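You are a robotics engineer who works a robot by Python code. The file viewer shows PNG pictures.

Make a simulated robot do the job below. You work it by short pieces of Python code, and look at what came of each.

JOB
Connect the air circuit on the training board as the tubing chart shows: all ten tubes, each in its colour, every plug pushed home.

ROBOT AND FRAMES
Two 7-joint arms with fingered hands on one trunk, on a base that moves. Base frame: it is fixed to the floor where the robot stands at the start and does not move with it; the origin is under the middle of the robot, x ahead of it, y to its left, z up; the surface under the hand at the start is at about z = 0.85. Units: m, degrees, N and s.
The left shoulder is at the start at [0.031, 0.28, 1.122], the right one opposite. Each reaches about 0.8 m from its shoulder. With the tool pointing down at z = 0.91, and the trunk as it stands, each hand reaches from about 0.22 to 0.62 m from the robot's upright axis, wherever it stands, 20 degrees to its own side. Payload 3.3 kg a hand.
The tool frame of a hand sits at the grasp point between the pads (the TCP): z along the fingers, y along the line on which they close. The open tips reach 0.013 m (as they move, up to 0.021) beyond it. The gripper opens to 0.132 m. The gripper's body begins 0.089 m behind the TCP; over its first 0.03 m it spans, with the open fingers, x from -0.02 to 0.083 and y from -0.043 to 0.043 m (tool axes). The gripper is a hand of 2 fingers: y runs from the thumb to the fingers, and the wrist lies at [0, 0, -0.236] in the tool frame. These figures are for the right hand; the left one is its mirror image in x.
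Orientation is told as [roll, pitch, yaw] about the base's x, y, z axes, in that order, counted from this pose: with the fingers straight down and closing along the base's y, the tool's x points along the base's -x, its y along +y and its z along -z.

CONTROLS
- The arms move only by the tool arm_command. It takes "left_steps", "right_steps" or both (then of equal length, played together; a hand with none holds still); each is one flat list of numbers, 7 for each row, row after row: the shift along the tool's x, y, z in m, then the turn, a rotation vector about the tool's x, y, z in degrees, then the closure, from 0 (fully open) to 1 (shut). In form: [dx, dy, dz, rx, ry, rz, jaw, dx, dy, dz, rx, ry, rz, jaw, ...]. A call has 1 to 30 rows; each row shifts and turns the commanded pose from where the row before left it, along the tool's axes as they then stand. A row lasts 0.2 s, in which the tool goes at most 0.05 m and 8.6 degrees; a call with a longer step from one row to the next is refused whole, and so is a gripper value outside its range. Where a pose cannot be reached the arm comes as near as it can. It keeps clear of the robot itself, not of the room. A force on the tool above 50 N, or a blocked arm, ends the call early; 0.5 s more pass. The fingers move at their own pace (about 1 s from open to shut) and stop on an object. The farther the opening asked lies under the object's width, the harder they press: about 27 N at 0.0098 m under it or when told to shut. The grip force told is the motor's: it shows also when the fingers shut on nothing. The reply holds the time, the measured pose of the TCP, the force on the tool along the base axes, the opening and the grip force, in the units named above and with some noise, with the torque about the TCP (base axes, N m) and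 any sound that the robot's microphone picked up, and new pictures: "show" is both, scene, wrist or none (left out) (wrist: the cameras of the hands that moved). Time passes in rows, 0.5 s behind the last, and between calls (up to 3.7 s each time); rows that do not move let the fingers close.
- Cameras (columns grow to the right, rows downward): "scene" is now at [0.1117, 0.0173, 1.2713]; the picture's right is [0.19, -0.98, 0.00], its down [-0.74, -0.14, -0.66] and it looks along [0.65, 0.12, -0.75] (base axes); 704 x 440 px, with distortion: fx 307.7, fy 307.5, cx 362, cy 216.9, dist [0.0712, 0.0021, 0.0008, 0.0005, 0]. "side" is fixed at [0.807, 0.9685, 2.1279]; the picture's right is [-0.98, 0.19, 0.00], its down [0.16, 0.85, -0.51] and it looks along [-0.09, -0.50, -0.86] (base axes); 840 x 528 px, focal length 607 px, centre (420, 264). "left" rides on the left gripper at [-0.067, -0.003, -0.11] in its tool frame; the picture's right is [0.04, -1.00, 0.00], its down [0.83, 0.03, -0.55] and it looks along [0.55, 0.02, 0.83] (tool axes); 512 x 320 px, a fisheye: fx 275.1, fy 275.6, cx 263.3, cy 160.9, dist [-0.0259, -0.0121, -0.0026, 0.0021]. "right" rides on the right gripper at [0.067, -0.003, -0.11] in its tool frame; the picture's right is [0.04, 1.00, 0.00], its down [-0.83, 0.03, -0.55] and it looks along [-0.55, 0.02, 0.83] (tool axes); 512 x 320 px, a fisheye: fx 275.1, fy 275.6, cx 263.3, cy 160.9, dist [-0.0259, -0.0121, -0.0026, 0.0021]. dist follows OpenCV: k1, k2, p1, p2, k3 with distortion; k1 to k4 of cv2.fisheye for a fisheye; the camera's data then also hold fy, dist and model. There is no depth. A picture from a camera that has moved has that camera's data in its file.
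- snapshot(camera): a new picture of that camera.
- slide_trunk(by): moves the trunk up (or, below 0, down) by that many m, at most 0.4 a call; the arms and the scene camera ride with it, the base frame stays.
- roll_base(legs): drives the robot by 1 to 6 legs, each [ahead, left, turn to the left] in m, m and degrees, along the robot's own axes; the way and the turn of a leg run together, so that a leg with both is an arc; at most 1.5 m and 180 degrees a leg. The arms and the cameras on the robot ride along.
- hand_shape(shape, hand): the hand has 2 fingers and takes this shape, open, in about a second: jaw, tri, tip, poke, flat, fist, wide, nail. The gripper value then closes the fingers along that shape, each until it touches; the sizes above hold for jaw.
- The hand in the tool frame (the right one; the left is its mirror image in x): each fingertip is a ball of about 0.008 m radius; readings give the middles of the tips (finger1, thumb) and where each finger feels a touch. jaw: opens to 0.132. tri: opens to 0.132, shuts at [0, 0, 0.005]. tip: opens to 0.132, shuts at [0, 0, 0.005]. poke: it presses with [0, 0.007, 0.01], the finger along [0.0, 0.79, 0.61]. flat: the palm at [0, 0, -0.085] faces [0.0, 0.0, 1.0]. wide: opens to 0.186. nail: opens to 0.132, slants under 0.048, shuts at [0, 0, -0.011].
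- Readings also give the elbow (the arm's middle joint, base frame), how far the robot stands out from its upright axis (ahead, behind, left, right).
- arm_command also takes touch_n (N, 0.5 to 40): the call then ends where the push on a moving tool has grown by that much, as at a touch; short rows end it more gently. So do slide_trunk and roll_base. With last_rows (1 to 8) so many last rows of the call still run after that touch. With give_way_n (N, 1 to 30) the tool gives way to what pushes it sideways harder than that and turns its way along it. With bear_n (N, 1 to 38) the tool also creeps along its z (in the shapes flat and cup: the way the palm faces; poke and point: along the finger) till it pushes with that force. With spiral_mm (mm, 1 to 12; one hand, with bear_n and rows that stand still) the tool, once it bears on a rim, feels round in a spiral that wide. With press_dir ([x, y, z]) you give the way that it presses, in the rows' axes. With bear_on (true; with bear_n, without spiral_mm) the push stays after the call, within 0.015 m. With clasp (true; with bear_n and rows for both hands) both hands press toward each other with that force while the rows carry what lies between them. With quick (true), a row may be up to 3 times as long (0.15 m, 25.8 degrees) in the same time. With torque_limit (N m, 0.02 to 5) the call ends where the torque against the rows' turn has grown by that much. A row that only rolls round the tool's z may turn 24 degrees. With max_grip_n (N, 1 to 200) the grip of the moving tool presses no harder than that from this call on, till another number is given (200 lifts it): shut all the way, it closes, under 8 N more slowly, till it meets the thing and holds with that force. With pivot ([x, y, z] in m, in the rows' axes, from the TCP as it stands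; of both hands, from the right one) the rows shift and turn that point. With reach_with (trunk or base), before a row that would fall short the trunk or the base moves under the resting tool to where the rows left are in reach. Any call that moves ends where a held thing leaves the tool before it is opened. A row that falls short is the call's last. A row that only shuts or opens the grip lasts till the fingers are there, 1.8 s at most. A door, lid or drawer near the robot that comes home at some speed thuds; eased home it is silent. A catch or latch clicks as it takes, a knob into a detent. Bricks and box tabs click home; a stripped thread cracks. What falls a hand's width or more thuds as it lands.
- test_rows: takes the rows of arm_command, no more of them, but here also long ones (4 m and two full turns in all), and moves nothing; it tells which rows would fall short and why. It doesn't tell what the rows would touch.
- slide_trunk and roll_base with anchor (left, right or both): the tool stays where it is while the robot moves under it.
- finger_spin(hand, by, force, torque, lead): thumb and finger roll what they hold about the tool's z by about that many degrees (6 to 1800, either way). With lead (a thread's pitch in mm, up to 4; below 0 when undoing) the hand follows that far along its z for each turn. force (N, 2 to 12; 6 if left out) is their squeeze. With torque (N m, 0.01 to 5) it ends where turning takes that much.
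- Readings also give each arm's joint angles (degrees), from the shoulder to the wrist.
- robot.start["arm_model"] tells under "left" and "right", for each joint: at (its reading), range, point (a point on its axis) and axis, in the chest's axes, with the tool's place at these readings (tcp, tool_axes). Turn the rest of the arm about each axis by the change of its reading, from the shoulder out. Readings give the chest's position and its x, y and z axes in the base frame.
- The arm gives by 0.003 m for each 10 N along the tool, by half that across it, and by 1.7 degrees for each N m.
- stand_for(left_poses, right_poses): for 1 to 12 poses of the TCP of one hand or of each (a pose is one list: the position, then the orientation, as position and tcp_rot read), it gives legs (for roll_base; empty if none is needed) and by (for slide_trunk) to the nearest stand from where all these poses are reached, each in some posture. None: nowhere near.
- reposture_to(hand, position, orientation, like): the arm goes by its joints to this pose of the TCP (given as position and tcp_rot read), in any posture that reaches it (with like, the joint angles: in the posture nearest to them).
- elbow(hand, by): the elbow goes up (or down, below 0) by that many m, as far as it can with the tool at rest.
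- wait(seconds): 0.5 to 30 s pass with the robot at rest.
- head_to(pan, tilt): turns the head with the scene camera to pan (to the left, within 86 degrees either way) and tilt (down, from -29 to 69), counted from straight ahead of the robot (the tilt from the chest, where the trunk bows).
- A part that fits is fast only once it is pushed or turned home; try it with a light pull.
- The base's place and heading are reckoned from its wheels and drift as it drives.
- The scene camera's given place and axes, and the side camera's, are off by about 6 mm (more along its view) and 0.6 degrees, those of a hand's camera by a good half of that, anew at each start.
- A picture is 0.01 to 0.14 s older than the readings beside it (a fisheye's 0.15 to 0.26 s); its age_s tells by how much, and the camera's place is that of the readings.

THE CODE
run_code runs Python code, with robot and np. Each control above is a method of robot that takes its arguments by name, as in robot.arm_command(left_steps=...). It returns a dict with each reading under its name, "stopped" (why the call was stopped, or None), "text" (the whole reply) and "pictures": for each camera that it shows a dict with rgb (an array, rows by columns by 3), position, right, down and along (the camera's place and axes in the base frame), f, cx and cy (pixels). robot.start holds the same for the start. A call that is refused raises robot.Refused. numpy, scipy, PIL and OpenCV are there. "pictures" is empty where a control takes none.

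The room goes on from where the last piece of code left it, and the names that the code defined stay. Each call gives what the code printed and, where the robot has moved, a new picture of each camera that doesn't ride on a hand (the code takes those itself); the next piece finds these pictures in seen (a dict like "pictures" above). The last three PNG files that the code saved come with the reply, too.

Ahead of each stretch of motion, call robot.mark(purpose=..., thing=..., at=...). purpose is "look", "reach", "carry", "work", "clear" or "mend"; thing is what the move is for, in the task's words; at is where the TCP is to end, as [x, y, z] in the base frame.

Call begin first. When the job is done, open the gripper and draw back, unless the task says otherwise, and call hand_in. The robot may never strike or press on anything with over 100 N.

Request:
begin()

```text
The code runs in /workdir/runs/start0.
time: 0.0
left_position: [0.4343, 0.3443, 1.0742]
left_tcp_rot: [0.0, 0.1, 0.0]
left_contact_force: [0.2, -0.3, -0.5]
left_torque: [0.0, 0.02, 0.0]
left_grip_width: 0.1319
left_finger_force: 0.0
left_shape: jaw
left_fingertips: [[0.0, 0.0736, 0.0051], [-0.0002, -0.0752, 0.0048]]
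left_joint angles: [148.1, 18.5, -145.9, 71.1, -83.7, 57.3, -151.0]
left_elbow: [0.2109, 0.3584, 1.3411]
right_position: [0.4061, -0.0512, 1.0539]
right_tcp_rot: [-0.1, 0.2, 0.0]
right_contact_force: [0.0, 0.5, 0.8]
right_torque: [-0.03, -0.04, 0.01]
right_grip_width: 0.132
right_finger_force: 0.1
right_shape: jaw
right_fingertips: [[0.0002, 0.074, 0.0055], [0.0005, -0.0732, 0.0044]]
right_joint angles: [139.5, -13.3, -118.8, 59.6, -84.0, 58.3, 63.7]
right_elbow: [0.2313, -0.1895, 1.3154]
trunk travel left (down, up): [-0.404, 0.357]
robot x, y, heading: [-0.0007, 0.0007, 0.1]
stands out: [0.524, 0.28, 0.432, 0.341]
chest position: [0.0156, 0.0016, 1.1226]
chest axes: [[0.9985, -0.0001, -0.0541], [0.0, 1.0, -0.0013], [0.0541, 0.0013, 0.9985]]
head pan, tilt: [10.9, 48.5]
at 0 s; pictures: scene, side
```

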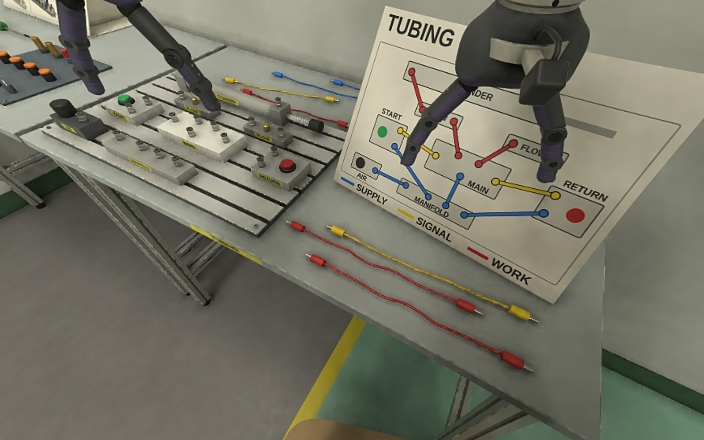

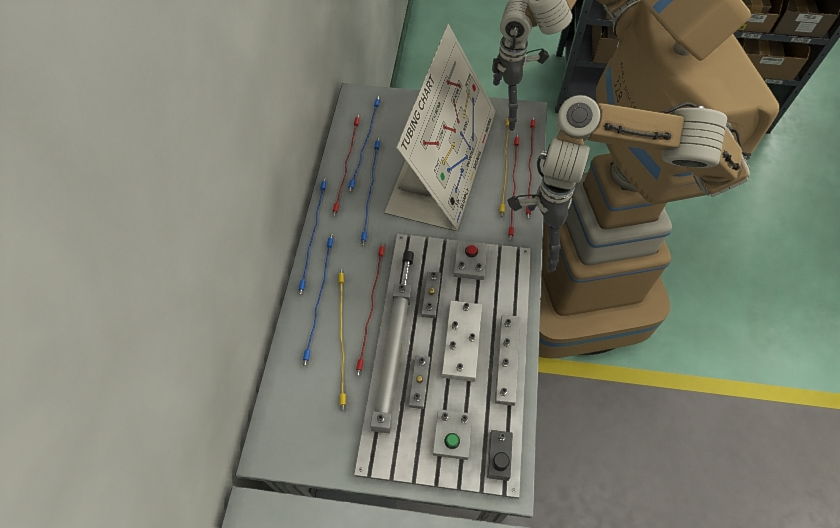

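```python
import numpy as np, cv2, json
from PIL import Image
print(robot.start.keys())
for k,v in robot.start.items():
    if k not in('pictures','text'): print(k, v)
def sv(name, rgb, s=1, box=None):
    a=np.asarray(rgb)
    if box is not None:
        x0,y0,x1,y1=box; a=a[y0:y1,x0:x1]
    if s!=1: a=cv2.resize(a,None,fx=s,fy=s,interpolation=cv2.INTER_CUBIC)
    Image.fromarray(a).save(name)
P=robot.start['pictures']
for c in P: print(c,{k:v for k,v in P[c].items() if k!='rgb'})
sv('a.png',P['scene']['rgb'],4,(330,0,704,310))
sv('b.png',P['side']['rgb'],4,(270,200,560,510))
r=robot.snapshot(camera='left'); print(r.keys()); 
pl=r['pictures']['left']
r=robot.snapshot(camera='right'); pr=r['pictures']['right']
print({k:v for k,v in pl.items() if k!='rgb'})
sv('c.png',np.vstack([pl['rgb'],pr['rgb']]),2)
```

```text
dict_keys(['stopped', 'text', 'time', 'left_position', 'left_tcp_rot', 'left_contact_force', 'left_torque', 'left_grip_width', 'left_finger_force', 'left_shape', 'left_fingertips', 'left_joint angles', 'left_elbow', 'right_position', 'right_tcp_rot', 'right_contact_force', 'right_torque', 'right_grip_width', 'right_finger_force', 'right_shape', 'right_fingertips', 'right_joint angles', 'right_elbow', 'trunk travel left (down, up)', 'robot x, y, heading', 'stands out', 'chest position', 'chest axes', 'head pan, tilt', 'pictures', 'arm_model'])
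stopped None
time 0.0
left_position [0.4343, 0.3443, 1.0742]
left_tcp_rot [0.0, 0.1, 0.0]
left_contact_force [0.2, -0.3, -0.5]
left_torque [0.0, 0.02, 0.0]
left_grip_width 0.1319
left_finger_force 0.0
left_shape jaw
left_fingertips [[0.0, 0.0736, 0.0051], [-0.0002, -0.0752, 0.0048]]
left_joint angles [148.1, 18.5, -145.9, 71.1, -83.7, 57.3, -151.0]
left_elbow [0.2109, 0.3584, 1.3411]
right_position [0.4061, -0.0512, 1.0539]
right_tcp_rot [-0.1, 0.2, 0.0]
right_contact_force [0.0, 0.5, 0.8]
right_torque [-0.03, -0.04, 0.01]
right_grip_width 0.132
right_finger_force 0.1
right_shape jaw
right_fingertips [[0.0002, 0.074, 0.0055], [0.0005, -0.0732, 0.0044]]
right_joint angles [139.5, -13.3, -118.8, 59.6, -84.0, 58.3, 63.7]
right_elbow [0.2313, -0.1895, 1.3154]
trunk travel left (down, up) [-0.404, 0.357]
robot x, y, heading [-0.0007, 0.0007, 0.1]
stands out [0.524, 0.28, 0.432, 0.341]
chest position [0.0156, 0.0016, 1.1226]
chest axes [[0.9985, -0.0001, -0.0541], [0.0, 1.0, -0.0013], [0.0541, 0.0013, 0.9985]]
head pan, tilt [10.9, 48.5]
arm_model {'left': {'at': [148.05, 18.46, -145.86, 71.1, -83.72, 57.31, -151.03], 'range': [[-66.0, 170.0], [-23.0, 147.0], [-147.0, 147.0], [2.0, 144.0], [-84.0, 84.0], [-115.0, 115.0], [-172.0, 172.0]], 'point': [[0.0155, 0.2127, 0.0011], [0.0155, 0.2787, 0.0012], [0.059, 0.3063, 0.0717], [0.1833, 0.3556, 0.2282], [0.3707, 0.2895, 0.2509], [0.4017, 0.3417, 0.2144], [0.4048, 0.3418, 0.1595]], 'axis': [[0.0001, -1.0, -0.0013], [-0.8506, -0.0008, 0.5257], [-0.4987, -0.3156, -0.8073], [0.3395, 0.7858, -0.517], [-0.2134, -0.4709, -0.856], [-0.8734, 0.4845, -0.0488], [-0.0569, -0.0019, 0.9984]], 'slides': [False, False, False, False, False, False, False], 'tcp': [0.4151, 0.3422, -0.0215], 'tool_axes': [[-0.9984, 0.0001, -0.0569], [0.0, 1.0, 0.0019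], [0.0569, 0.0019, -0.9984]]}, 'right': {'at': [139.53, -13.33, -118.79, 59.59, -84.0, 58.26, 63.68], 'range': [[-66.0, 170.0], [-23.0, 147.0], [-147.0, 147.0], [2.0, 144.0], [-84.0, 84.0], [-115.0, 115.0], [-172.0, 172.0]], 'point': [[0.0155, -0.2156, 0.0005], [0.0155, -0.2817, 0.0004], [0.0704, -0.2616, 0.0653], [0.2053, -0.1907, 0.2036], [0.3207, -0.0286, 0.2236], [0.3767, -0.0552, 0.1895], [0.3799, -0.0551, 0.1346]], 'axis': [[0.0001, -1.0, -0.0013], [0.7633, 0.0009, -0.6461], [0.6287, 0.2296, 0.743], [-0.7407, 0.468, 0.4821], [0.4222, -0.234, 0.8758], [0.4424, 0.8964, 0.0263], [0.0571, 0.0011, -0.9984]], 'slides': [False, False, False, False, False, False, False], 'tcp': [0.3902, -0.0549, -0.0464], 'tool_axes': [[-0.9984, -0.0003, -0.0571], [-0.0003, 1.0, 0.001], [0.0571, 0.0011, -0.9984]]}}
scene {'position': array([0.1117, 0.0173, 1.2713]), 'right': array([ 1.889e-01, -9.820e-01,  5.000e-04]), 'down': array([-0.7378, -0.1423, -0.6598]), 'along': array([ 0.648 ,  0.1242, -0.7514]), 'f': 307.7, 'cx': 362.0, 'cy': 216.9, 'fy': 307.5, 'dist': array([0.0712, 0.0021, 0.0008, 0.0005, 0.    ]), 'model': 'radial', 'age_s': 0.093}
right {'position': array([ 0.3385, -0.0538,  1.1618]), 'right': array([-0.0402,  0.9992, -0.0015]), 'down': array([0.8332, 0.0343, 0.552 ]), 'along': array([ 0.5516,  0.0209, -0.8338]), 'f': 275.1, 'cx': 263.3, 'cy': 160.9, 'fy': 275.6, 'dist': array([-0.0259, -0.0121, -0.0026,  0.0021]), 'model': 'fisheye', 'age_s': 0.192}
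left {'position': array([0.4991, 0.3422, 1.1852]), 'right': array([-0.0407, -0.9992, -0.0013]), 'down': array([-0.8327,  0.0332,  0.5528]), 'along': array([-0.5522,  0.0236, -0.8333]), 'f': 275.1, 'cx': 263.3, 'cy': 160.9, 'fy': 275.6, 'dist': array([-0.0259, -0.0121, -0.0026,  0.0021]), 'model': 'fisheye', 'age_s': 0.233}
side {'position': array([0.807 , 0.9685, 2.1279]), 'right': array([-0.9827,  0.1852,  0.    ]), 'down': array([ 0.1598,  0.8481, -0.5052]), 'along': array([-0.0936, -0.4965, -0.863 ]), 'f': 607.3, 'cx': 420.0, 'cy': 264.0, 'age_s': 0.09}
dict_keys(['stopped', 'text', 'taken', 'pictures'])
{'position': array([0.4991, 0.3422, 1.1852]), 'right': array([-0.0407, -0.9992, -0.0013]), 'down': array([-0.8327,  0.0332,  0.5528]), 'along': array([-0.5522,  0.0236, -0.8333]), 'f': 275.1, 'cx': 263.3, 'cy': 160.9, 'fy': 275.6, 'dist': array([-0.0259, -0.0121, -0.0026,  0.0021]), 'model': 'fisheye', 'age_s': 0.233}
at 0 s; pictures: a.png, b.png, c.png
```

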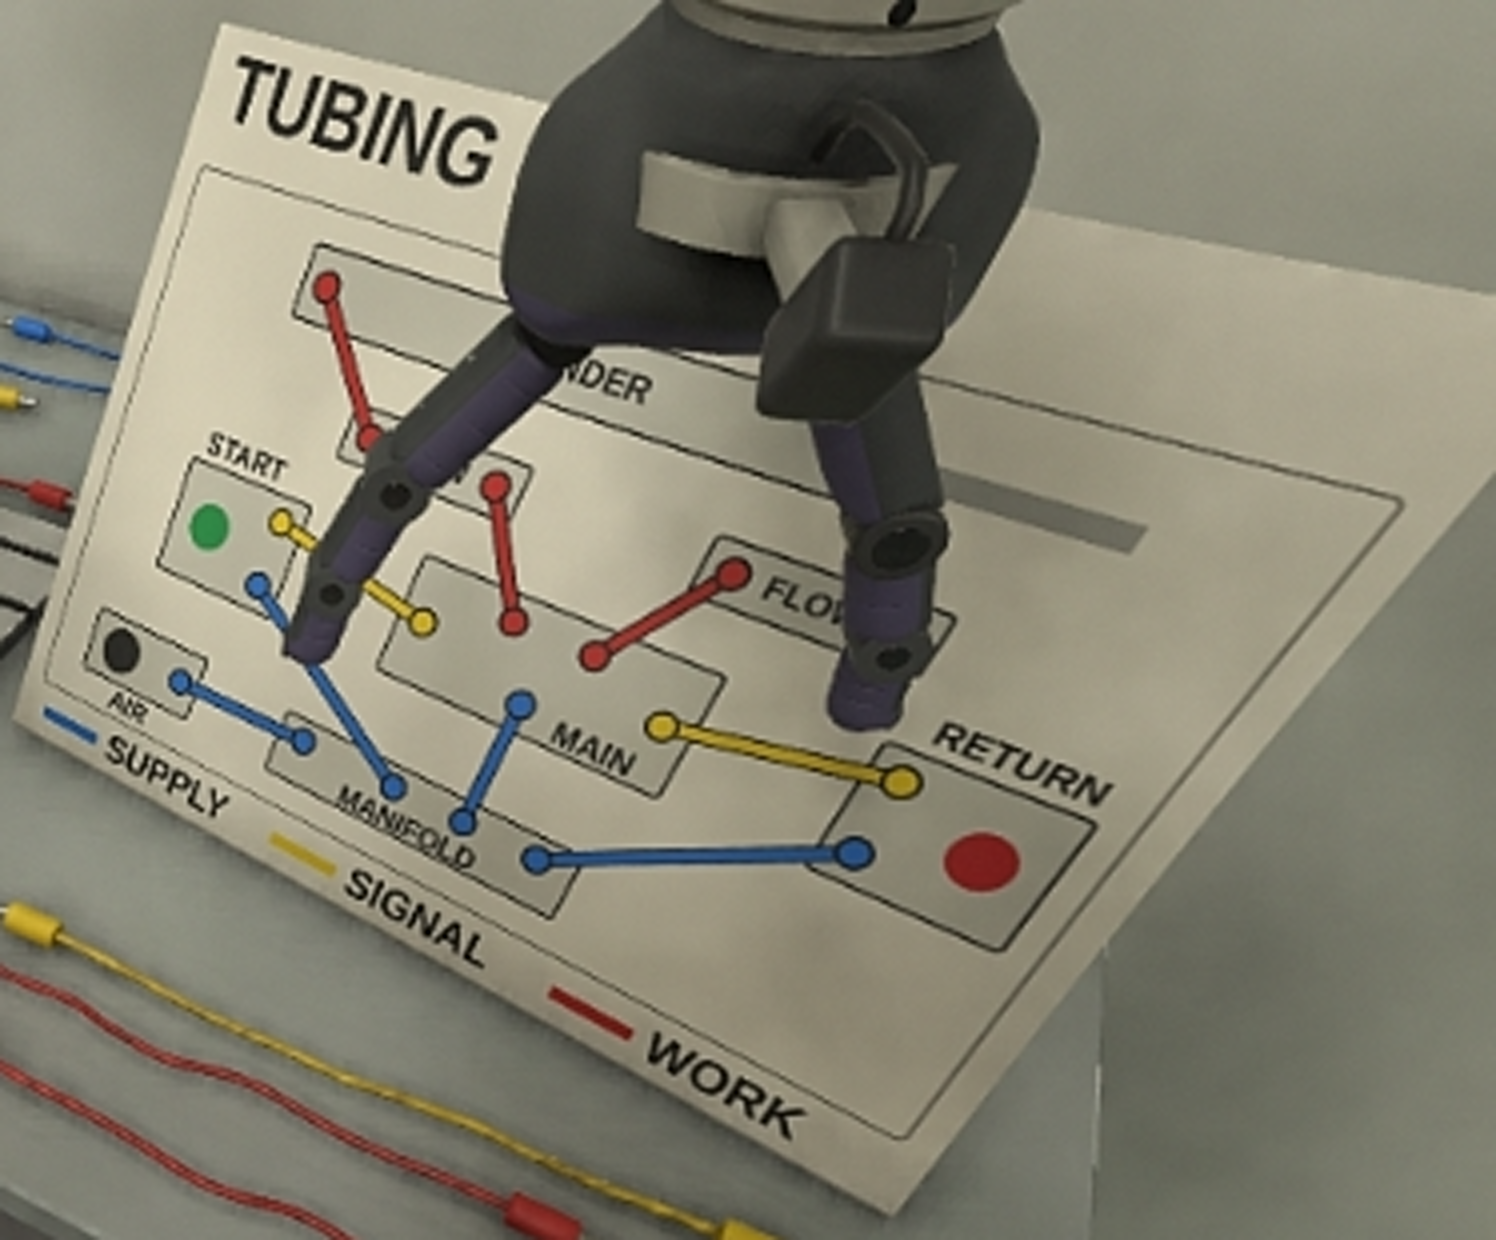

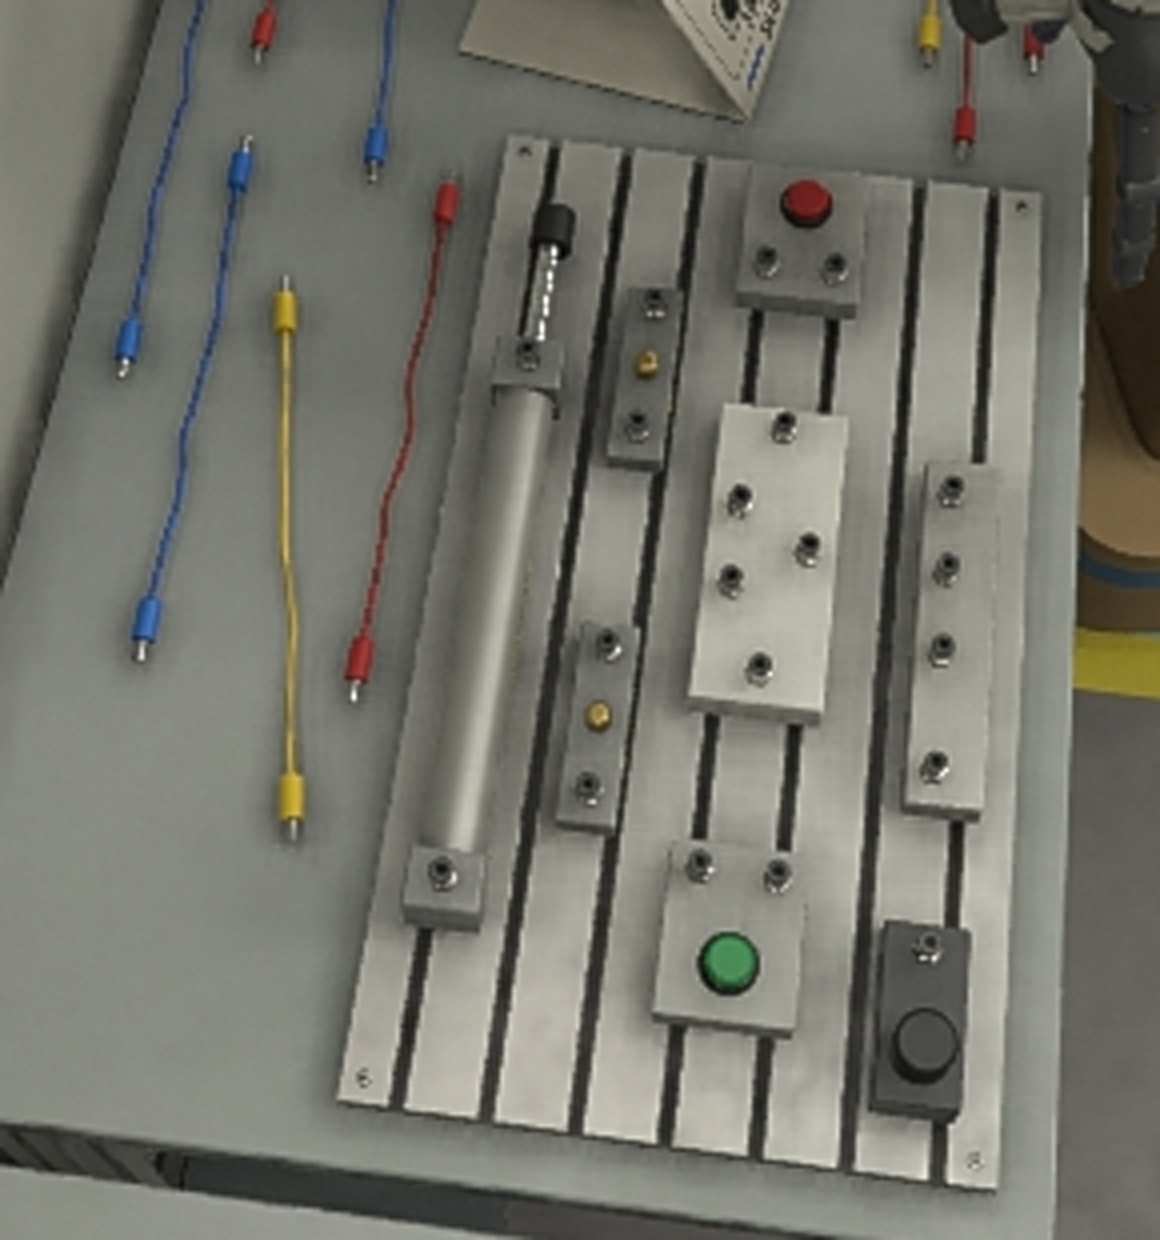

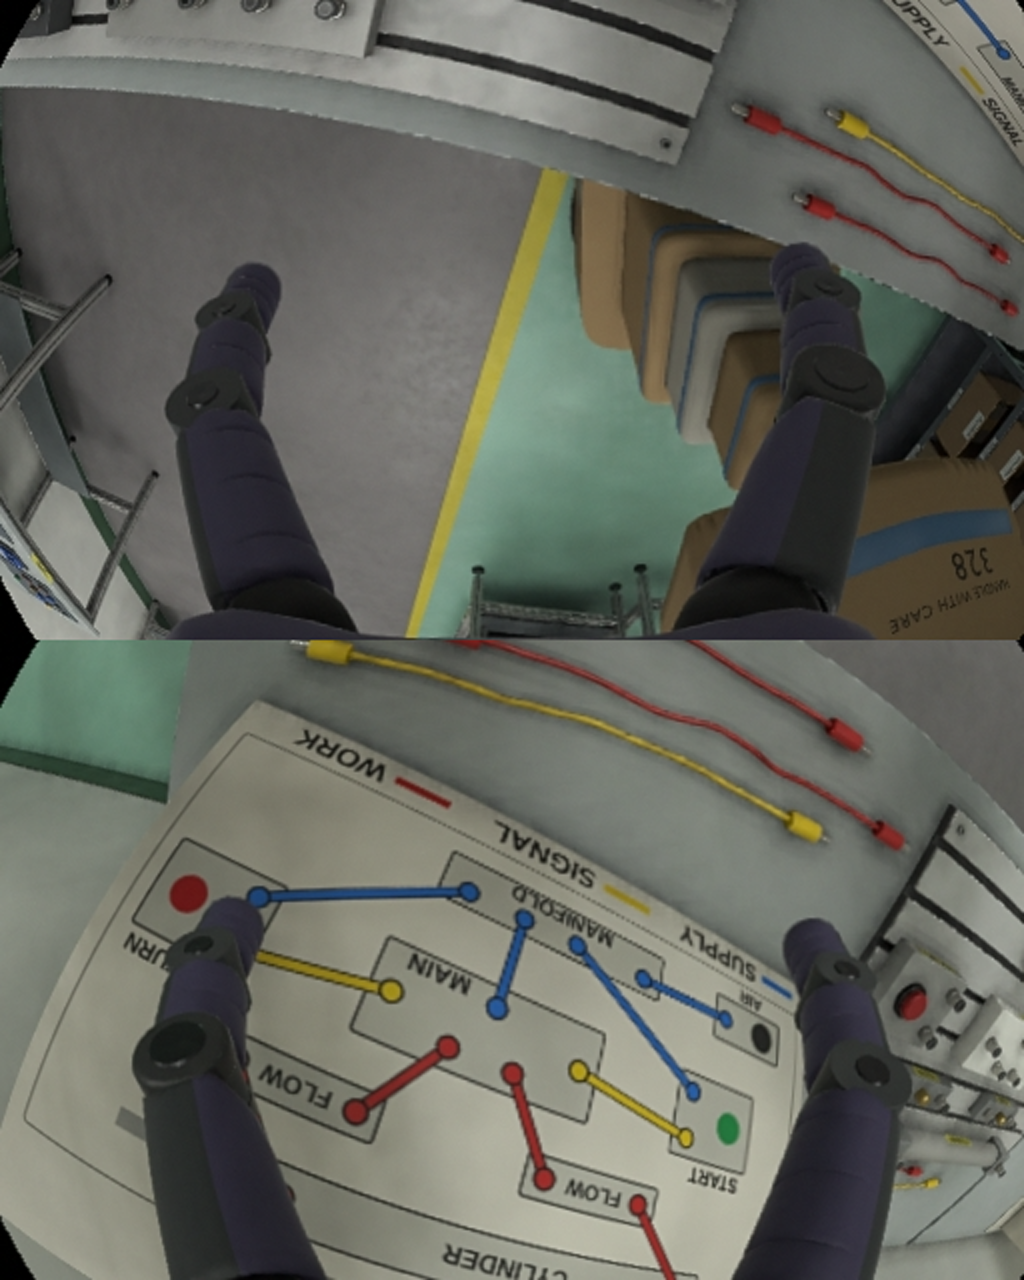

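```python
from scipy.spatial.transform import Rotation as Rot
def camR(c): 
    R=np.array([c['right'],c['down'],c['along']],float)
    u,s,vt=np.linalg.svd(R); return u@vt
def Kof(c): return np.array([[c['f'],0,c['cx']],[0,c.get('fy',c['f']),c['cy']],[0,0,1.]])
def proj(c,X):
    X=np.atleast_2d(np.asarray(X,float)); q=(X-c['position'])@camR(c).T
    fx,fy=c['f'],c.get('fy',c['f'])
    m=c.get('model')
    if m=='fisheye':
        r=np.hypot(q[:,0],q[:,1])+1e-12; th=np.arctan2(r,q[:,2]); k=c['dist']
        td=th*(1+k[0]*th**2+k[1]*th**4+k[2]*th**6+k[3]*th**8)
        x=q[:,0]/r*td; y=q[:,1]/r*td
    else:
        x=q[:,0]/q[:,2]; y=q[:,1]/q[:,2]
        if m=='radial':
            k1,k2,p1,p2,k3=c['dist']; r2=x*x+y*y; f=1+k1*r2+k2*r2*r2+k3*r2**3
            x,y=x*f+2*p1*x*y+p2*(r2+2*x*x), y*f+p1*(r2+2*y*y)+2*p2*x*y
    return np.c_[fx*x+c['cx'],fy*y+c['cy']]
def ray(c,uv):
    uv=np.atleast_2d(np.asarray(uv,float)); fx,fy=c['f'],c.get('fy',c['f'])
    x=(uv[:,0]-c['cx'])/fx; y=(uv[:,1]-c['cy'])/fy; m=c.get('model')
    if m=='fisheye':
        td=np.hypot(x,y)+1e-12; th=td.copy(); k=c['dist']
        for _ in range(20): th=td/(1+k[0]*th**2+k[1]*th**4+k[2]*th**6+k[3]*th**8)
        d=np.c_[x/td*np.sin(th),y/td*np.sin(th),np.cos(th)]
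    else:
        if m=='radial':
            k1,k2,p1,p2,k3=c['dist']; x0,y0=x.copy(),y.copy()
            for _ in range(30):
                r2=x*x+y*y; f=1+k1*r2+k2*r2*r2+k3*r2**3
                x,y=(x0-2*p1*x*y-p2*(r2+2*x*x))/f,(y0-p1*(r2+2*y*y)-2*p2*x*y)/f
        d=np.c_[x,y,np.ones_like(x)]
    d/=np.linalg.norm(d,axis=1)[:,None]
    return d@camR(c)
def onz(c,uv,z):
    d=ray(c,uv); t=(z-c['position'][2])/d[:,2]; return c['position']+d*t[:,None]
def tri(obs):
    A=np.zeros((3,3)); b=np.zeros(3)
    for c,uv in obs:
        d=ray(c,uv)[0]; M=np.eye(3)-np.outer(d,d); A+=M; b+=M@c['position']
    X=np.linalg.solve(A,b)
    return X,[np.round(proj(c,X)[0]-np.array(uv),1) for c,uv in obs]
np.set_printoptions(precision=4,suppress=True,linewidth=160)
def avg(cam,n=6):
    ps=[robot.snapshot(camera=cam)['pictures'][cam] for _ in range(n)]
    p=dict(ps[-1]); p['rgb']=np.mean([q['rgb'].astype(float) for q in ps],0).round().astype(np.uint8); return p
S0=avg('side'); H0=avg('scene')
sv('a.png',H0['rgb'],4,(20,40,370,270))
sv('b.png',S0['rgb'],5,(290,10,560,260))
sv('c.png',H0['rgb'],4,(260,190,560,390))
```

```text
at 0 s; pictures: a.png, b.png, c.png
```

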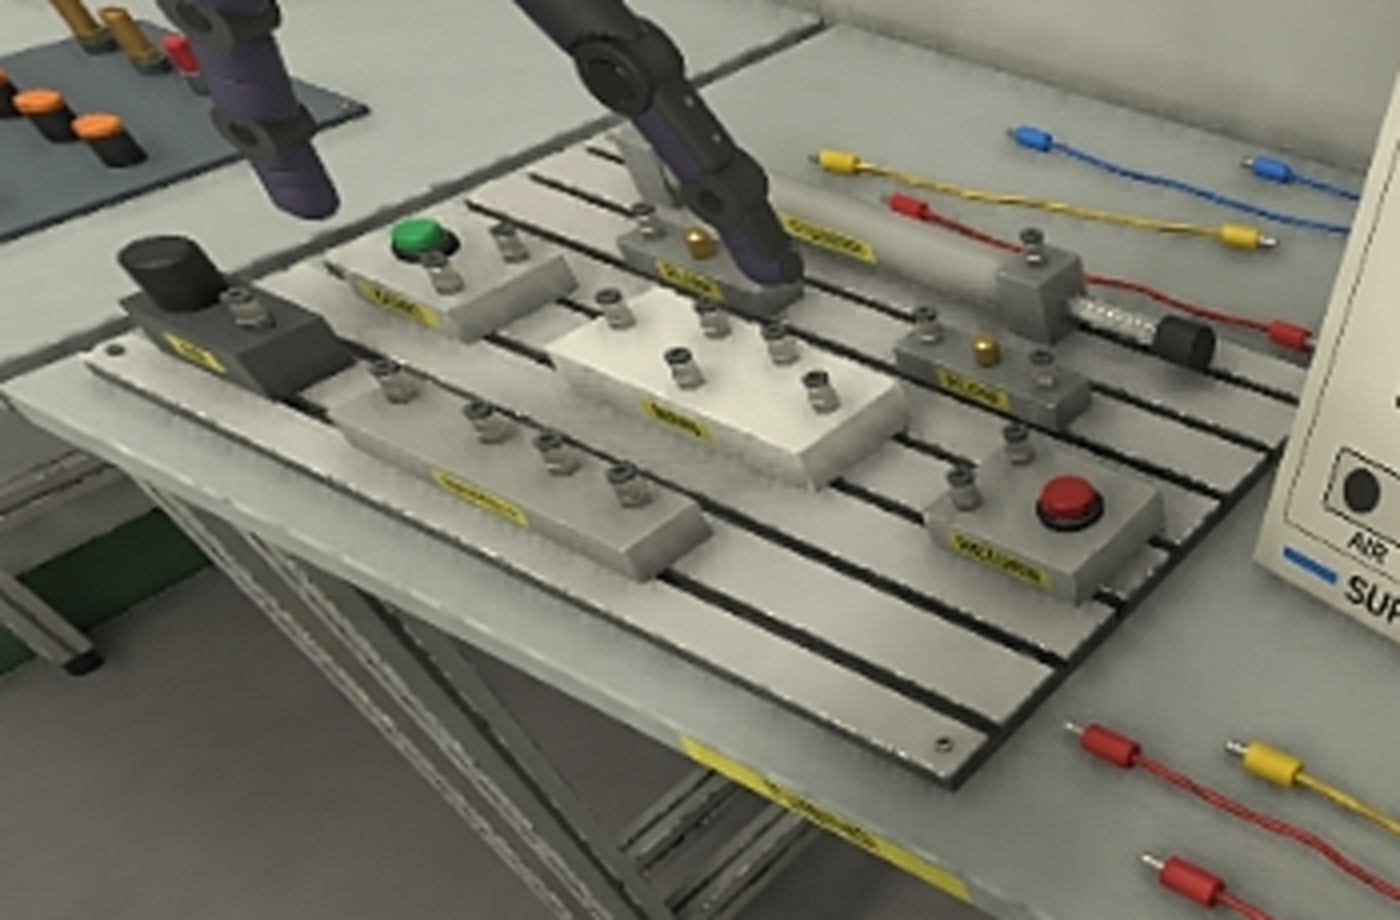

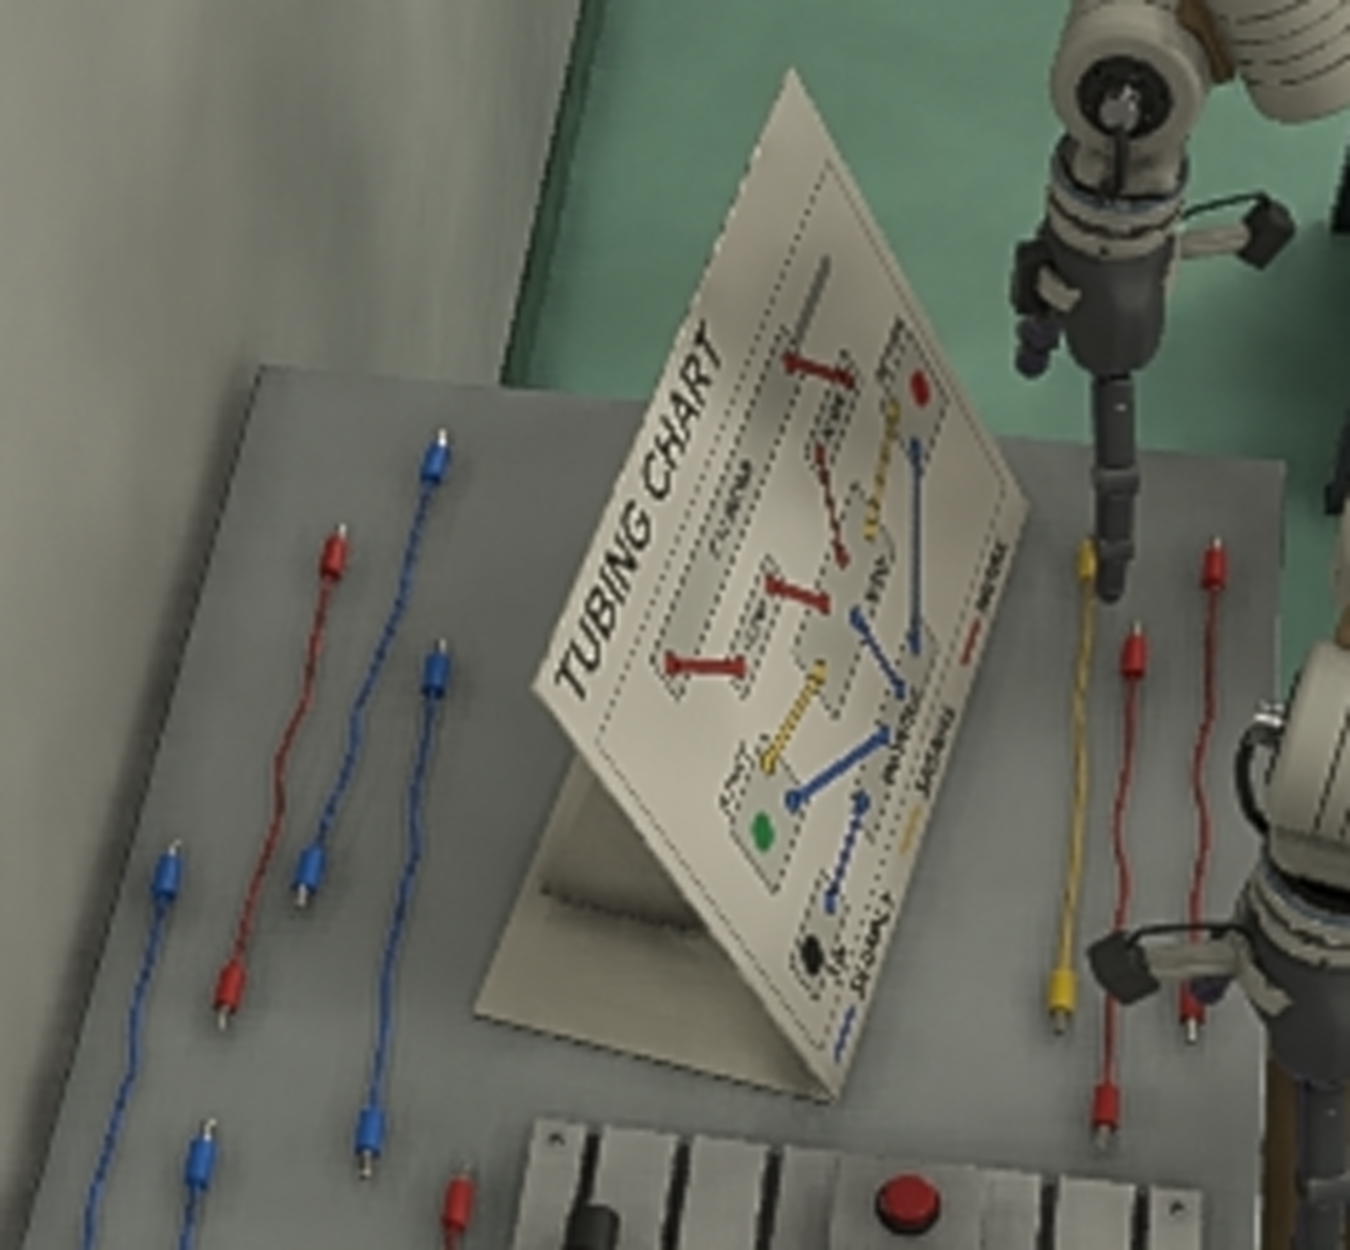

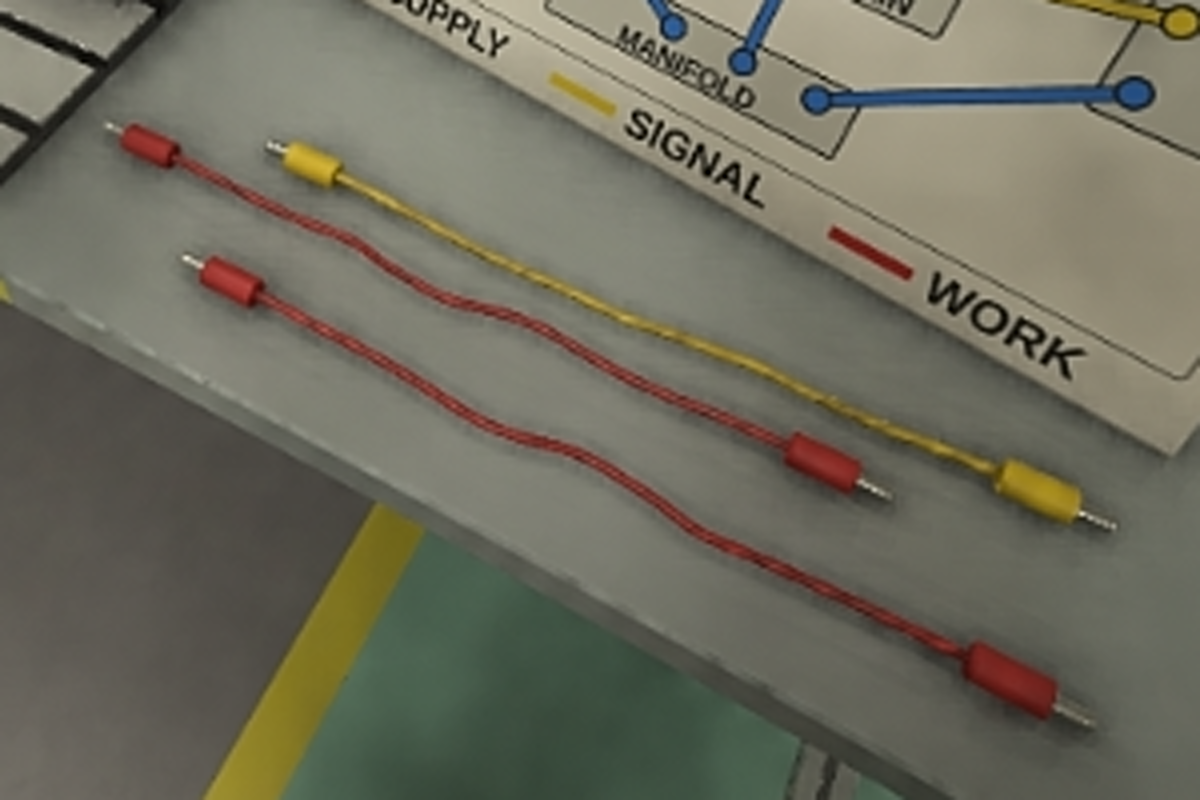

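```python
def sp(x,y): return (270+(x+.5)/4-.5,200+(y+.5)/4-.5)   # side crop b (first)
def hp(x,y): return (20+(x+.5)/4-.5,40+(y+.5)/4-.5)
obs={'AIR':((930,942),(238,295)),'M1':((936,762),(388,367)),'M2':((942,645),(480,410)),'M3':((947,565),(550,441)),'M4':((953,485),(622,472)),
'Sn':((778,870),(436,260)),'Sf':((700,860),(505,230)),'VL':((760,661),(609,296)),'VP':((808,545),(678,356)),'VA':((731,575),(708,305)),'VB':((740,495),(775,329)),'VR':((786,421),(818,378)),
'Rn':((836,263),(960,473)),'Rf':((767,256),(1015,431)),'FLl':((588,785),(642,210)),'FRl':((638,424),(923,313)),'FRr':((655,298),(1042,357)),'CR':((528,350),(1031,236))}
for k,(a,b) in obs.items():
    X,e=tri([(S0,sp(*a)),(H0,hp(*b))]); print(k,X,e)
for nm,a,b in [('corner nr',(1042,192),(950,775)),('corner nl',(997,1188),(88,357)),('red1',(965,125),(1108,747)),('yel',(928,35),(1270,765)),('yelf l',(291,797),(838,160)),('yelf r',(285,311),(1240,237)),('redf l',(358,660),(907,206)),('redf r',(446,203),(1289,334)),('blue',(146,618),(1033,138)),('blue2',(128,340),(1271,169))]:
    X,e=tri([(S0,sp(*a)),(H0,hp(*b))]); print(nm,X,e)
```

```text
AIR [0.5866 0.6888 0.9142] [array([0.8, 0.3]), array([ 1. , -0.3])]
M1 [0.5587 0.5966 0.9045] [array([0.5, 0.3]), array([ 0.7, -0.2])]
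M2 [0.5383 0.5348 0.9035] [array([0.9, 0.4]), array([ 1.1, -0.4])]
M3 [0.5239 0.4904 0.9029] [array([0.8, 0.4]), array([ 1.1, -0.4])]
M4 [0.5086 0.445  0.9037] [array([0.8, 0.4]), array([ 1. , -0.5])]
Sn [0.6519 0.6375 0.9062] [array([0.7, 0.4]), array([ 0.8, -0.3])]
Sf [0.69   0.6249 0.9057] [array([0.6, 0.3]), array([ 0.6, -0.2])]
VL [0.6366 0.5279 0.9092] [array([0.9, 0.5]), array([ 1. , -0.4])]
VP [0.5962 0.467  0.9072] [array([0.9, 0.5]), array([ 1.1, -0.5])]
VA [0.6415 0.4765 0.9081] [array([0.7, 0.5]), array([ 0.8, -0.4])]
VB [0.6269 0.4314 0.9089] [array([0.6, 0.4]), array([ 0.7, -0.4])]
VR [0.5919 0.391  0.9077] [array([0.5, 0.4]), array([ 0.6, -0.3])]
Rn [0.5395 0.295  0.904 ] [array([0.6, 0.5]), array([ 0.9, -0.5])]
Rf [0.5776 0.2826 0.9028] [array([0.7, 0.6]), array([ 1. , -0.6])]
FLl [0.7382 0.5747 0.9008] [array([0.8, 0.6]), array([ 0.8, -0.4])]
FRl [0.6726 0.3737 0.8991] [array([0.6, 0.5]), array([ 0.7, -0.4])]
FRr [0.647  0.2958 0.8986] [array([0.7, 0.6]), array([ 0.8, -0.5])]
CR [0.7269 0.3274 0.9207] [array([0.6, 0.6]), array([ 0.7, -0.4])]
corner nr [0.395  0.2478 0.865 ] [array([0.8, 0.4]), array([ 1.2, -0.7])]
corner nl [0.5769 0.8001 0.8674] [array([0.3, 0.1]), array([ 0.4, -0.1])]
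red1 [0.4265 0.1899 0.8602] [array([1.1, 0.8]), array([ 1.7, -1.1])]
yel [0.4314 0.1187 0.8588] [array([1.2, 1. ]), array([ 2. , -1.3])]
yelf l [0.8928 0.541  0.8654] [array([0.9, 0.8]), array([ 0.8, -0.5])]
yelf r [0.8602 0.2451 0.8615] [array([1. , 1.2]), array([ 1.1, -0.8])]
redf l [0.8471 0.4708 0.8637] [array([1. , 0.9]), array([ 0.9, -0.6])]
redf r [0.7545 0.1875 0.8612] [array([0.8, 1. ]), array([ 1.1, -0.8])]
blue [0.9593 0.4251 0.8641] [array([0.9, 1. ]), array([ 0.9, -0.6])]
blue2 [0.9541 0.2474 0.8622] [array([0.8, 1.1]), array([ 0.9, -0.7])]
at 0 s; pictures: none, as the robot has not moved
```

```python
def s2(x,y): return (290+(x+.5)/5-.5,10+(y+.5)/5-.5)
tubes={'R1':(s2(1213,568),s2(1191,1003)),'R2':(s2(1133,657),s2(1105,1105)),'Y1':(s2(1088,560),s2(1062,993)),
'R3':(sp(446,203),sp(358,660)),'Y2':(sp(285,311),sp(291,797)),'B1':(sp(240,170),sp(146,618)),'B2':(s2(167,878),sp(128,340)),
'B3':(s2(435,673),s2(370,1133)),'B4':(s2(436,463),s2(309,866)),'R4':(s2(334,555),s2(229,987))}
T0={}
for k,(a,b) in tubes.items():
    A=onz(S0,a,0.862)[0];B=onz(S0,b,0.862)[0]; T0[k]=(A,B); d=B-A
    print(k,A,B,round(np.linalg.norm(d),3),round(np.degrees(np.arctan2(d[1],d[0])),1))
for nm,u in [('tab fr',s2(262,367)),('tab nr',s2(1283,462)),('tab nl',(533,516)),('tab fl',(237,479)),('chart bl',s2(833,1100)),('chart br',s2(1029,503)),('foot',s2(475,1013))]:
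    print(nm,onz(S0,u,0.855)[0])
print('chart top l',tri([(S0,s2(533,687)),(H0,(385.5,5.5))]))
print('chart bot l',tri([(S0,s2(833,1100)),(H0,(333.5,180))]))
print('chart bot r',tri([(S0,s2(1029,503)),(H0,(552,303.5))]))
# plan view from side cam
xs=np.arange(1.15,0.2,-0.001); ys=np.arange(0.9,-0.3,-0.001)
G=np.array([[x,y,0.86] for x in xs for y in ys]); uv=proj(S0,G).reshape(len(xs),len(ys),2).astype(np.float32)
im=cv2.remap(S0['rgb'],uv[...,0],uv[...,1],cv2.INTER_CUBIC)
for x in np.arange(0.3,1.11,0.1):
    r=int(round((1.15-x)*1000)); cv2.line(im,(0,r),(15,r),(255,255,0),1); cv2.putText(im,'%.1f'%x,(18,r+4),0,0.45,(255,255,0),1)
for y in np.arange(-0.2,0.81,0.1):
    c=int(round((0.9-y)*1000)); cv2.line(im,(c,0),(c,15),(255,255,0),1); cv2.putText(im,'%.1f'%y,(c-12,30),0,0.45,(255,255,0),1)
sv('a.png',im)
```

```text
R1 [ 0.2771 -0.1498  0.862 ] [0.3704 0.135  0.862 ] 0.3 71.9
R2 [ 0.3383 -0.0948  0.862 ] [0.4296 0.1872 0.862 ] 0.296 72.1
Y1 [ 0.3443 -0.1685  0.862 ] [0.4335 0.1168 0.862 ] 0.299 72.6
R3 [0.7561 0.1847 0.862 ] [0.849  0.4677 0.862 ] 0.298 71.8
Y2 [0.862  0.2416 0.862 ] [0.8946 0.5378 0.862 ] 0.298 83.7
B1 [0.8773 0.1375 0.862 ] [0.9614 0.4214 0.862 ] 0.296 73.5
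B2 [ 0.8747 -0.0413  0.862 ] [0.9557 0.2439 0.862 ] 0.296 74.1
B3 [ 0.716  -0.1542  0.862 ] [0.7925 0.1358 0.862 ] 0.3 75.2
B4 [ 0.6919 -0.3099  0.862 ] [ 0.8007 -0.0353  0.862 ] 0.295 68.4
R4 [ 0.7587 -0.2504  0.862 ] [0.851  0.0343 0.862 ] 0.299 72.0
tab fr [ 0.7802 -0.4127  0.855 ]
tab nr [ 0.212  -0.2275  0.855 ]
tab nl [0.5577 0.8378 0.855 ]
tab fl [1.1236 0.6606 0.855 ]
chart bl [0.5611 0.1547 0.855 ]
chart br [ 0.3636 -0.2234  0.855 ]
foot [0.7295 0.0687 0.855 ]
chart top l (array([0.6931, 0.0895, 1.1159]), [array([0.4, 0.9]), array([ 1.1, -1.1])])
chart bot l (array([0.5594, 0.1586, 0.8558]), [array([1., 1.]), array([ 1.5, -1. ])])
chart bot r (array([ 0.3641, -0.2119,  0.8586]), [array([0.9, 2. ]), array([ 4.6, -1.8])])
at 0 s; pictures: a.png
```

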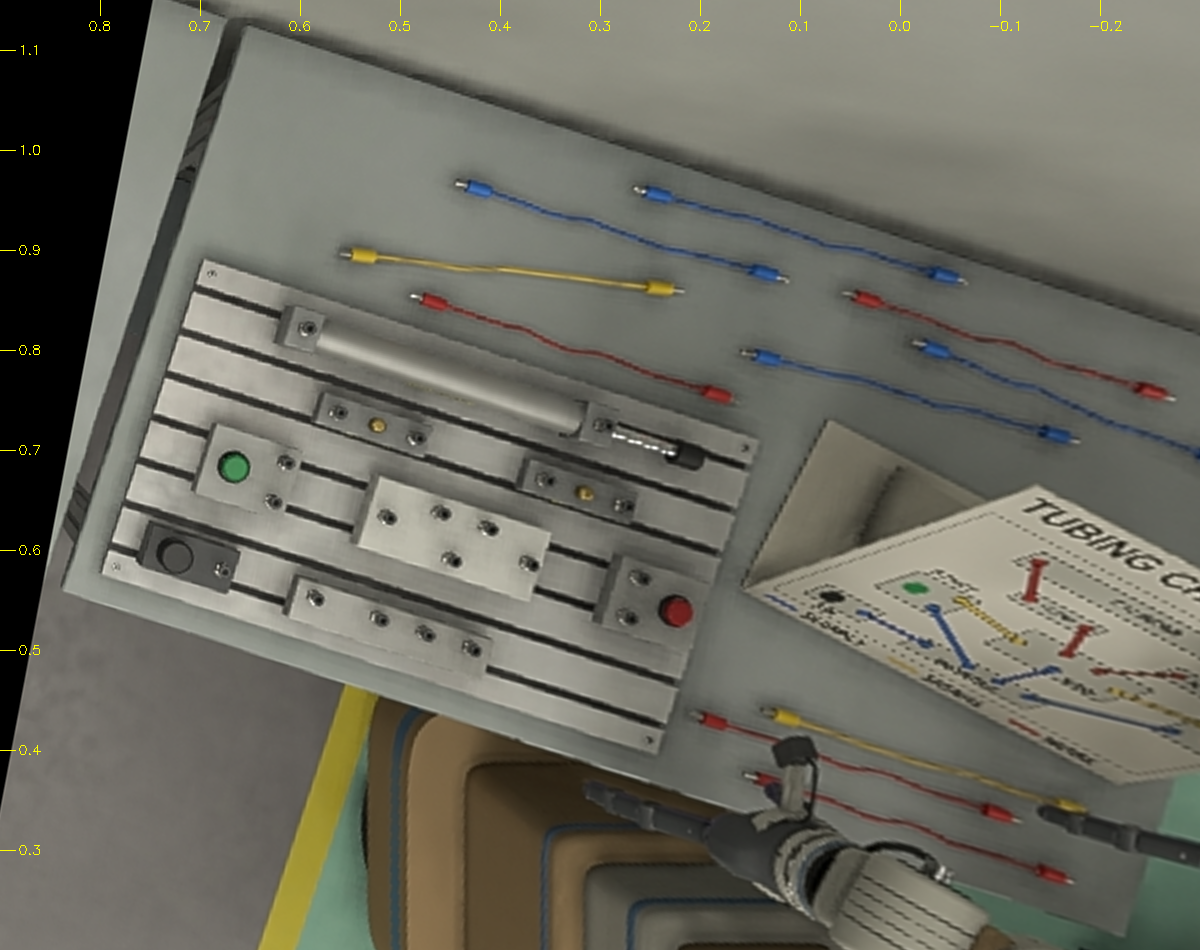

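```python
import time, os
print(os.cpu_count())
AM=robot.start['arm_model']
def rotm(ax,ang):
    x,y,z=ax; c,s=np.cos(ang),np.sin(ang); C=1-c
    return np.array([[c+x*x*C,x*y*C-z*s,x*z*C+y*s],[y*x*C+z*s,c+y*y*C,y*z*C-x*s],[z*x*C-y*s,z*y*C+x*s,c+z*z*C]])
MOD={}
for h in AM:
    m=AM[h]; ax=np.array(m['axis']); ax/=np.linalg.norm(ax,axis=1)[:,None]
    u,s,vt=np.linalg.svd(np.array(m['tool_axes']).T)
    MOD[h]=dict(q0=np.array(m['at']),lo=np.array(m['range'])[:,0],hi=np.array(m['range'])[:,1],pt=np.array(m['point']),ax=ax,tcp=np.array(m['tcp']),R=u@vt)
def fk(h,q):
    m=MOD[h]; R=np.eye(3); t=np.zeros(3); pts=[];axs=[]
    dq=np.radians(q-m['q0'])
    for i in range(7):
        p=R@m['pt'][i]+t; a=R@m['ax'][i]; pts.append(p); axs.append(a)
        Ri=rotm(a,dq[i]); R=Ri@R; t=Ri@(t-p)+p
    return R@m['tcp']+t,R@m['R'],np.array(pts),np.array(axs)
for h in MOD:
    p,R,pts,axs=fk(h,np.zeros(7)); print(h,p,'\n',R,'\n',pts,'\n',axs)
print(proj(S0,[[0.406,0.023,1.049],[0.406,-0.125,1.049]])*5-np.array([290,10])*5)
R0=np.diag([-1.,1,-1])
def rpy2R(r): return Rot.from_euler('xyz',r,degrees=True).as_matrix()@R0
def R2rpy(R): return Rot.from_matrix(R@R0.T).as_euler('xyz',degrees=True)
TH=np.radians(-18.0); Av=np.array([np.cos(TH),np.sin(TH),0]); Bv=np.array([-np.sin(TH),np.cos(TH),0]); Zv=np.array([0,0,1.])
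def ab(X): X=np.asarray(X); return np.stack([X@Av,X@Bv,X[...,2]],-1)
def W(a,b,z): return a*Av+b*Bv+z*Zv
def toolR(h,az,tilt,cam):
    # fingers point along azimuth az (deg, base frame), tilt from vertical; cam 'up' or 'low'
    f=np.array([np.cos(np.radians(az)),np.sin(np.radians(az)),0]); t=np.radians(tilt)
    z=f*np.sin(t)-Zv*np.cos(t); up=f*np.cos(t)+Zv*np.sin(t)
    c=up if cam=='up' else -up
    x=c if h=='right' else -c
    return np.c_[x,np.cross(z,x),z]
for k,(A,B) in T0.items():
    d=B-A; az=np.degrees(np.arctan2(d[1],d[0]))
    R=toolR('right',az,50,'up')
    r=robot.stand_for(right_poses=[list(B)+list(R2rpy(R))])
    print(k,ab(A),ab(B),r['text'])
```

```text
2
left [ 0.0188  0.2797 -0.7951] 
 [[-0.0001  1.      0.0039]
 [ 1.      0.0001  0.0013]
 [ 0.0013  0.0039 -1.    ]] 
 [[ 0.0155  0.2127  0.0011]
 [ 0.0155  0.2787  0.0012]
 [ 0.0159  0.2789 -0.0861]
 [ 0.0451  0.2791 -0.2899]
 [ 0.0175  0.2794 -0.488 ]
 [ 0.0179  0.2794 -0.5589]
 [ 0.0181  0.2795 -0.6138]] 
 [[ 0.0001 -1.     -0.0013]
 [ 1.      0.0001  0.0041]
 [-0.004  -0.0012  1.    ]
 [ 0.0001 -1.     -0.0012]
 [ 1.     -0.      0.0039]
 [ 0.     -1.     -0.0012]
 [-0.0039 -0.0013  1.    ]]
right [ 0.0185 -0.2807 -0.7958] 
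 [[-0.0001  1.      0.0039]
 [ 1.      0.0001  0.0012]
 [ 0.0012  0.0039 -1.    ]] 
 [[ 0.0155 -0.2156  0.0005]
 [ 0.0155 -0.2817  0.0004]
 [ 0.0159 -0.2815 -0.0869]
 [ 0.0449 -0.2812 -0.2907]
 [ 0.0174 -0.281  -0.4887]
 [ 0.0176 -0.281  -0.5595]
 [ 0.0178 -0.281  -0.6145]] 
 [[ 0.0001 -1.     -0.0013]
 [-1.     -0.0001 -0.0039]
 [ 0.0039  0.0012 -1.    ]
 [ 0.0002 -1.     -0.0012]
 [-1.     -0.0001 -0.0038]
 [ 0.0001 -1.     -0.0012]
 [ 0.0039  0.0012 -1.    ]]
[[1112.3107  592.4811]
 [1034.7746  373.2677]]
R1 [ 0.3099 -0.0568  0.862 ] [0.3106 0.2429 0.862 ] legs: []
by: 0.0
R2 [0.3511 0.0144 0.862 ] [0.3508 0.3108 0.862 ] legs: []
by: -0.1
Y1 [ 0.3795 -0.0539  0.862 ] [0.3762 0.245  0.862 ] legs: []
by: 0.0
R3 [0.662  0.4093 0.862 ] [0.6629 0.7072 0.862 ] legs: [[0.3, 0.375, 0.0], [0.0, 0.0, 15.0]]
by: 0.0
Y2 [0.7451 0.4962 0.862 ] [0.6847 0.7879 0.862 ] legs: [[0.375, 0.525, 0.0], [0.0, 0.0, 15.0]]
by: 0.0
B1 [0.7919 0.4019 0.862 ] [0.7841 0.6979 0.862 ] legs: [[0.375, 0.525, 0.0], [0.0, 0.0, 15.0]]
by: 0.0
B2 [0.8446 0.2311 0.862 ] [0.8336 0.5273 0.862 ] legs: [[0.3, 0.3, 0.0], [0.0, 0.0, 30.0]]
by: 0.0
B3 [0.7286 0.0746 0.862 ] [0.7117 0.374  0.862 ] legs: [[0.225, 0.15, 0.0], [0.0, 0.0, 15.0]]
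by: 0.0
B4 [ 0.7538 -0.0809  0.862 ] [0.7725 0.2138 0.862 ] legs: [[0.225, 0.15, 0.0], [0.0, 0.0, 15.0]]
by: 0.0
R4 [ 0.7989 -0.0037  0.862 ] [0.7987 0.2956 0.862 ] legs: [[0.225, 0.15, 0.0], [0.0, 0.0, 30.0]]
by: 0.0
at 0 s; pictures: scene, side
```

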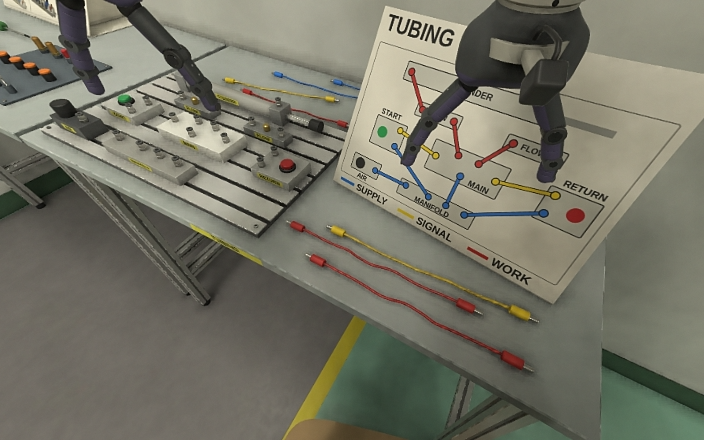

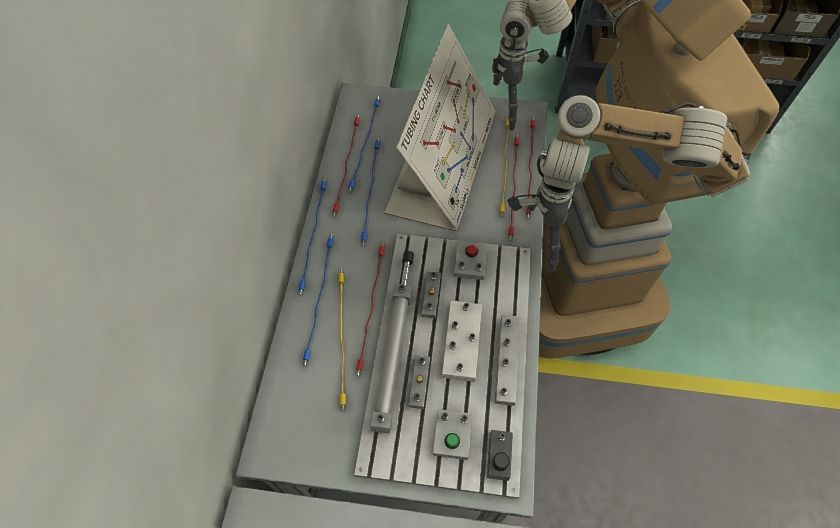

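```python
im=cv2.resize(S0['rgb'][0:400,480:840],None,fx=3.5,fy=3.5,interpolation=cv2.INTER_CUBIC)
def drawp(im,c,X,org,s,col=(0,255,0),closed=False):
    uv=(proj(c,X)-np.array(org)+.5)*s-.5
    cv2.polylines(im,[uv.round().astype(np.int32)],closed,col,1,cv2.LINE_AA)
for z,r,col in [(0.0,0.28,(0,255,0)),(0.2,0.28,(0,255,0)),(0.6,0.13,(255,0,0)),(0.85,0.13,(255,255,0)),(1.12,0.15,(0,255,255))]:
    drawp(im,S0,[[r,r,z],[r,-r,z],[-r,-r,z],[-r,r,z]],(480,0),3.5,col,True)
sv('a.png',im)
sv('b.png',H0['rgb'],2)
print('leg foot',ab(onz(H0,(206,303),0.0)),ab(onz(H0,(42,206),0.0)))
```

```text
leg foot [[0.3171 0.9417 0.    ]] [[0.327  2.1129 0.    ]]
at 0 s; pictures: a.png, b.png
```

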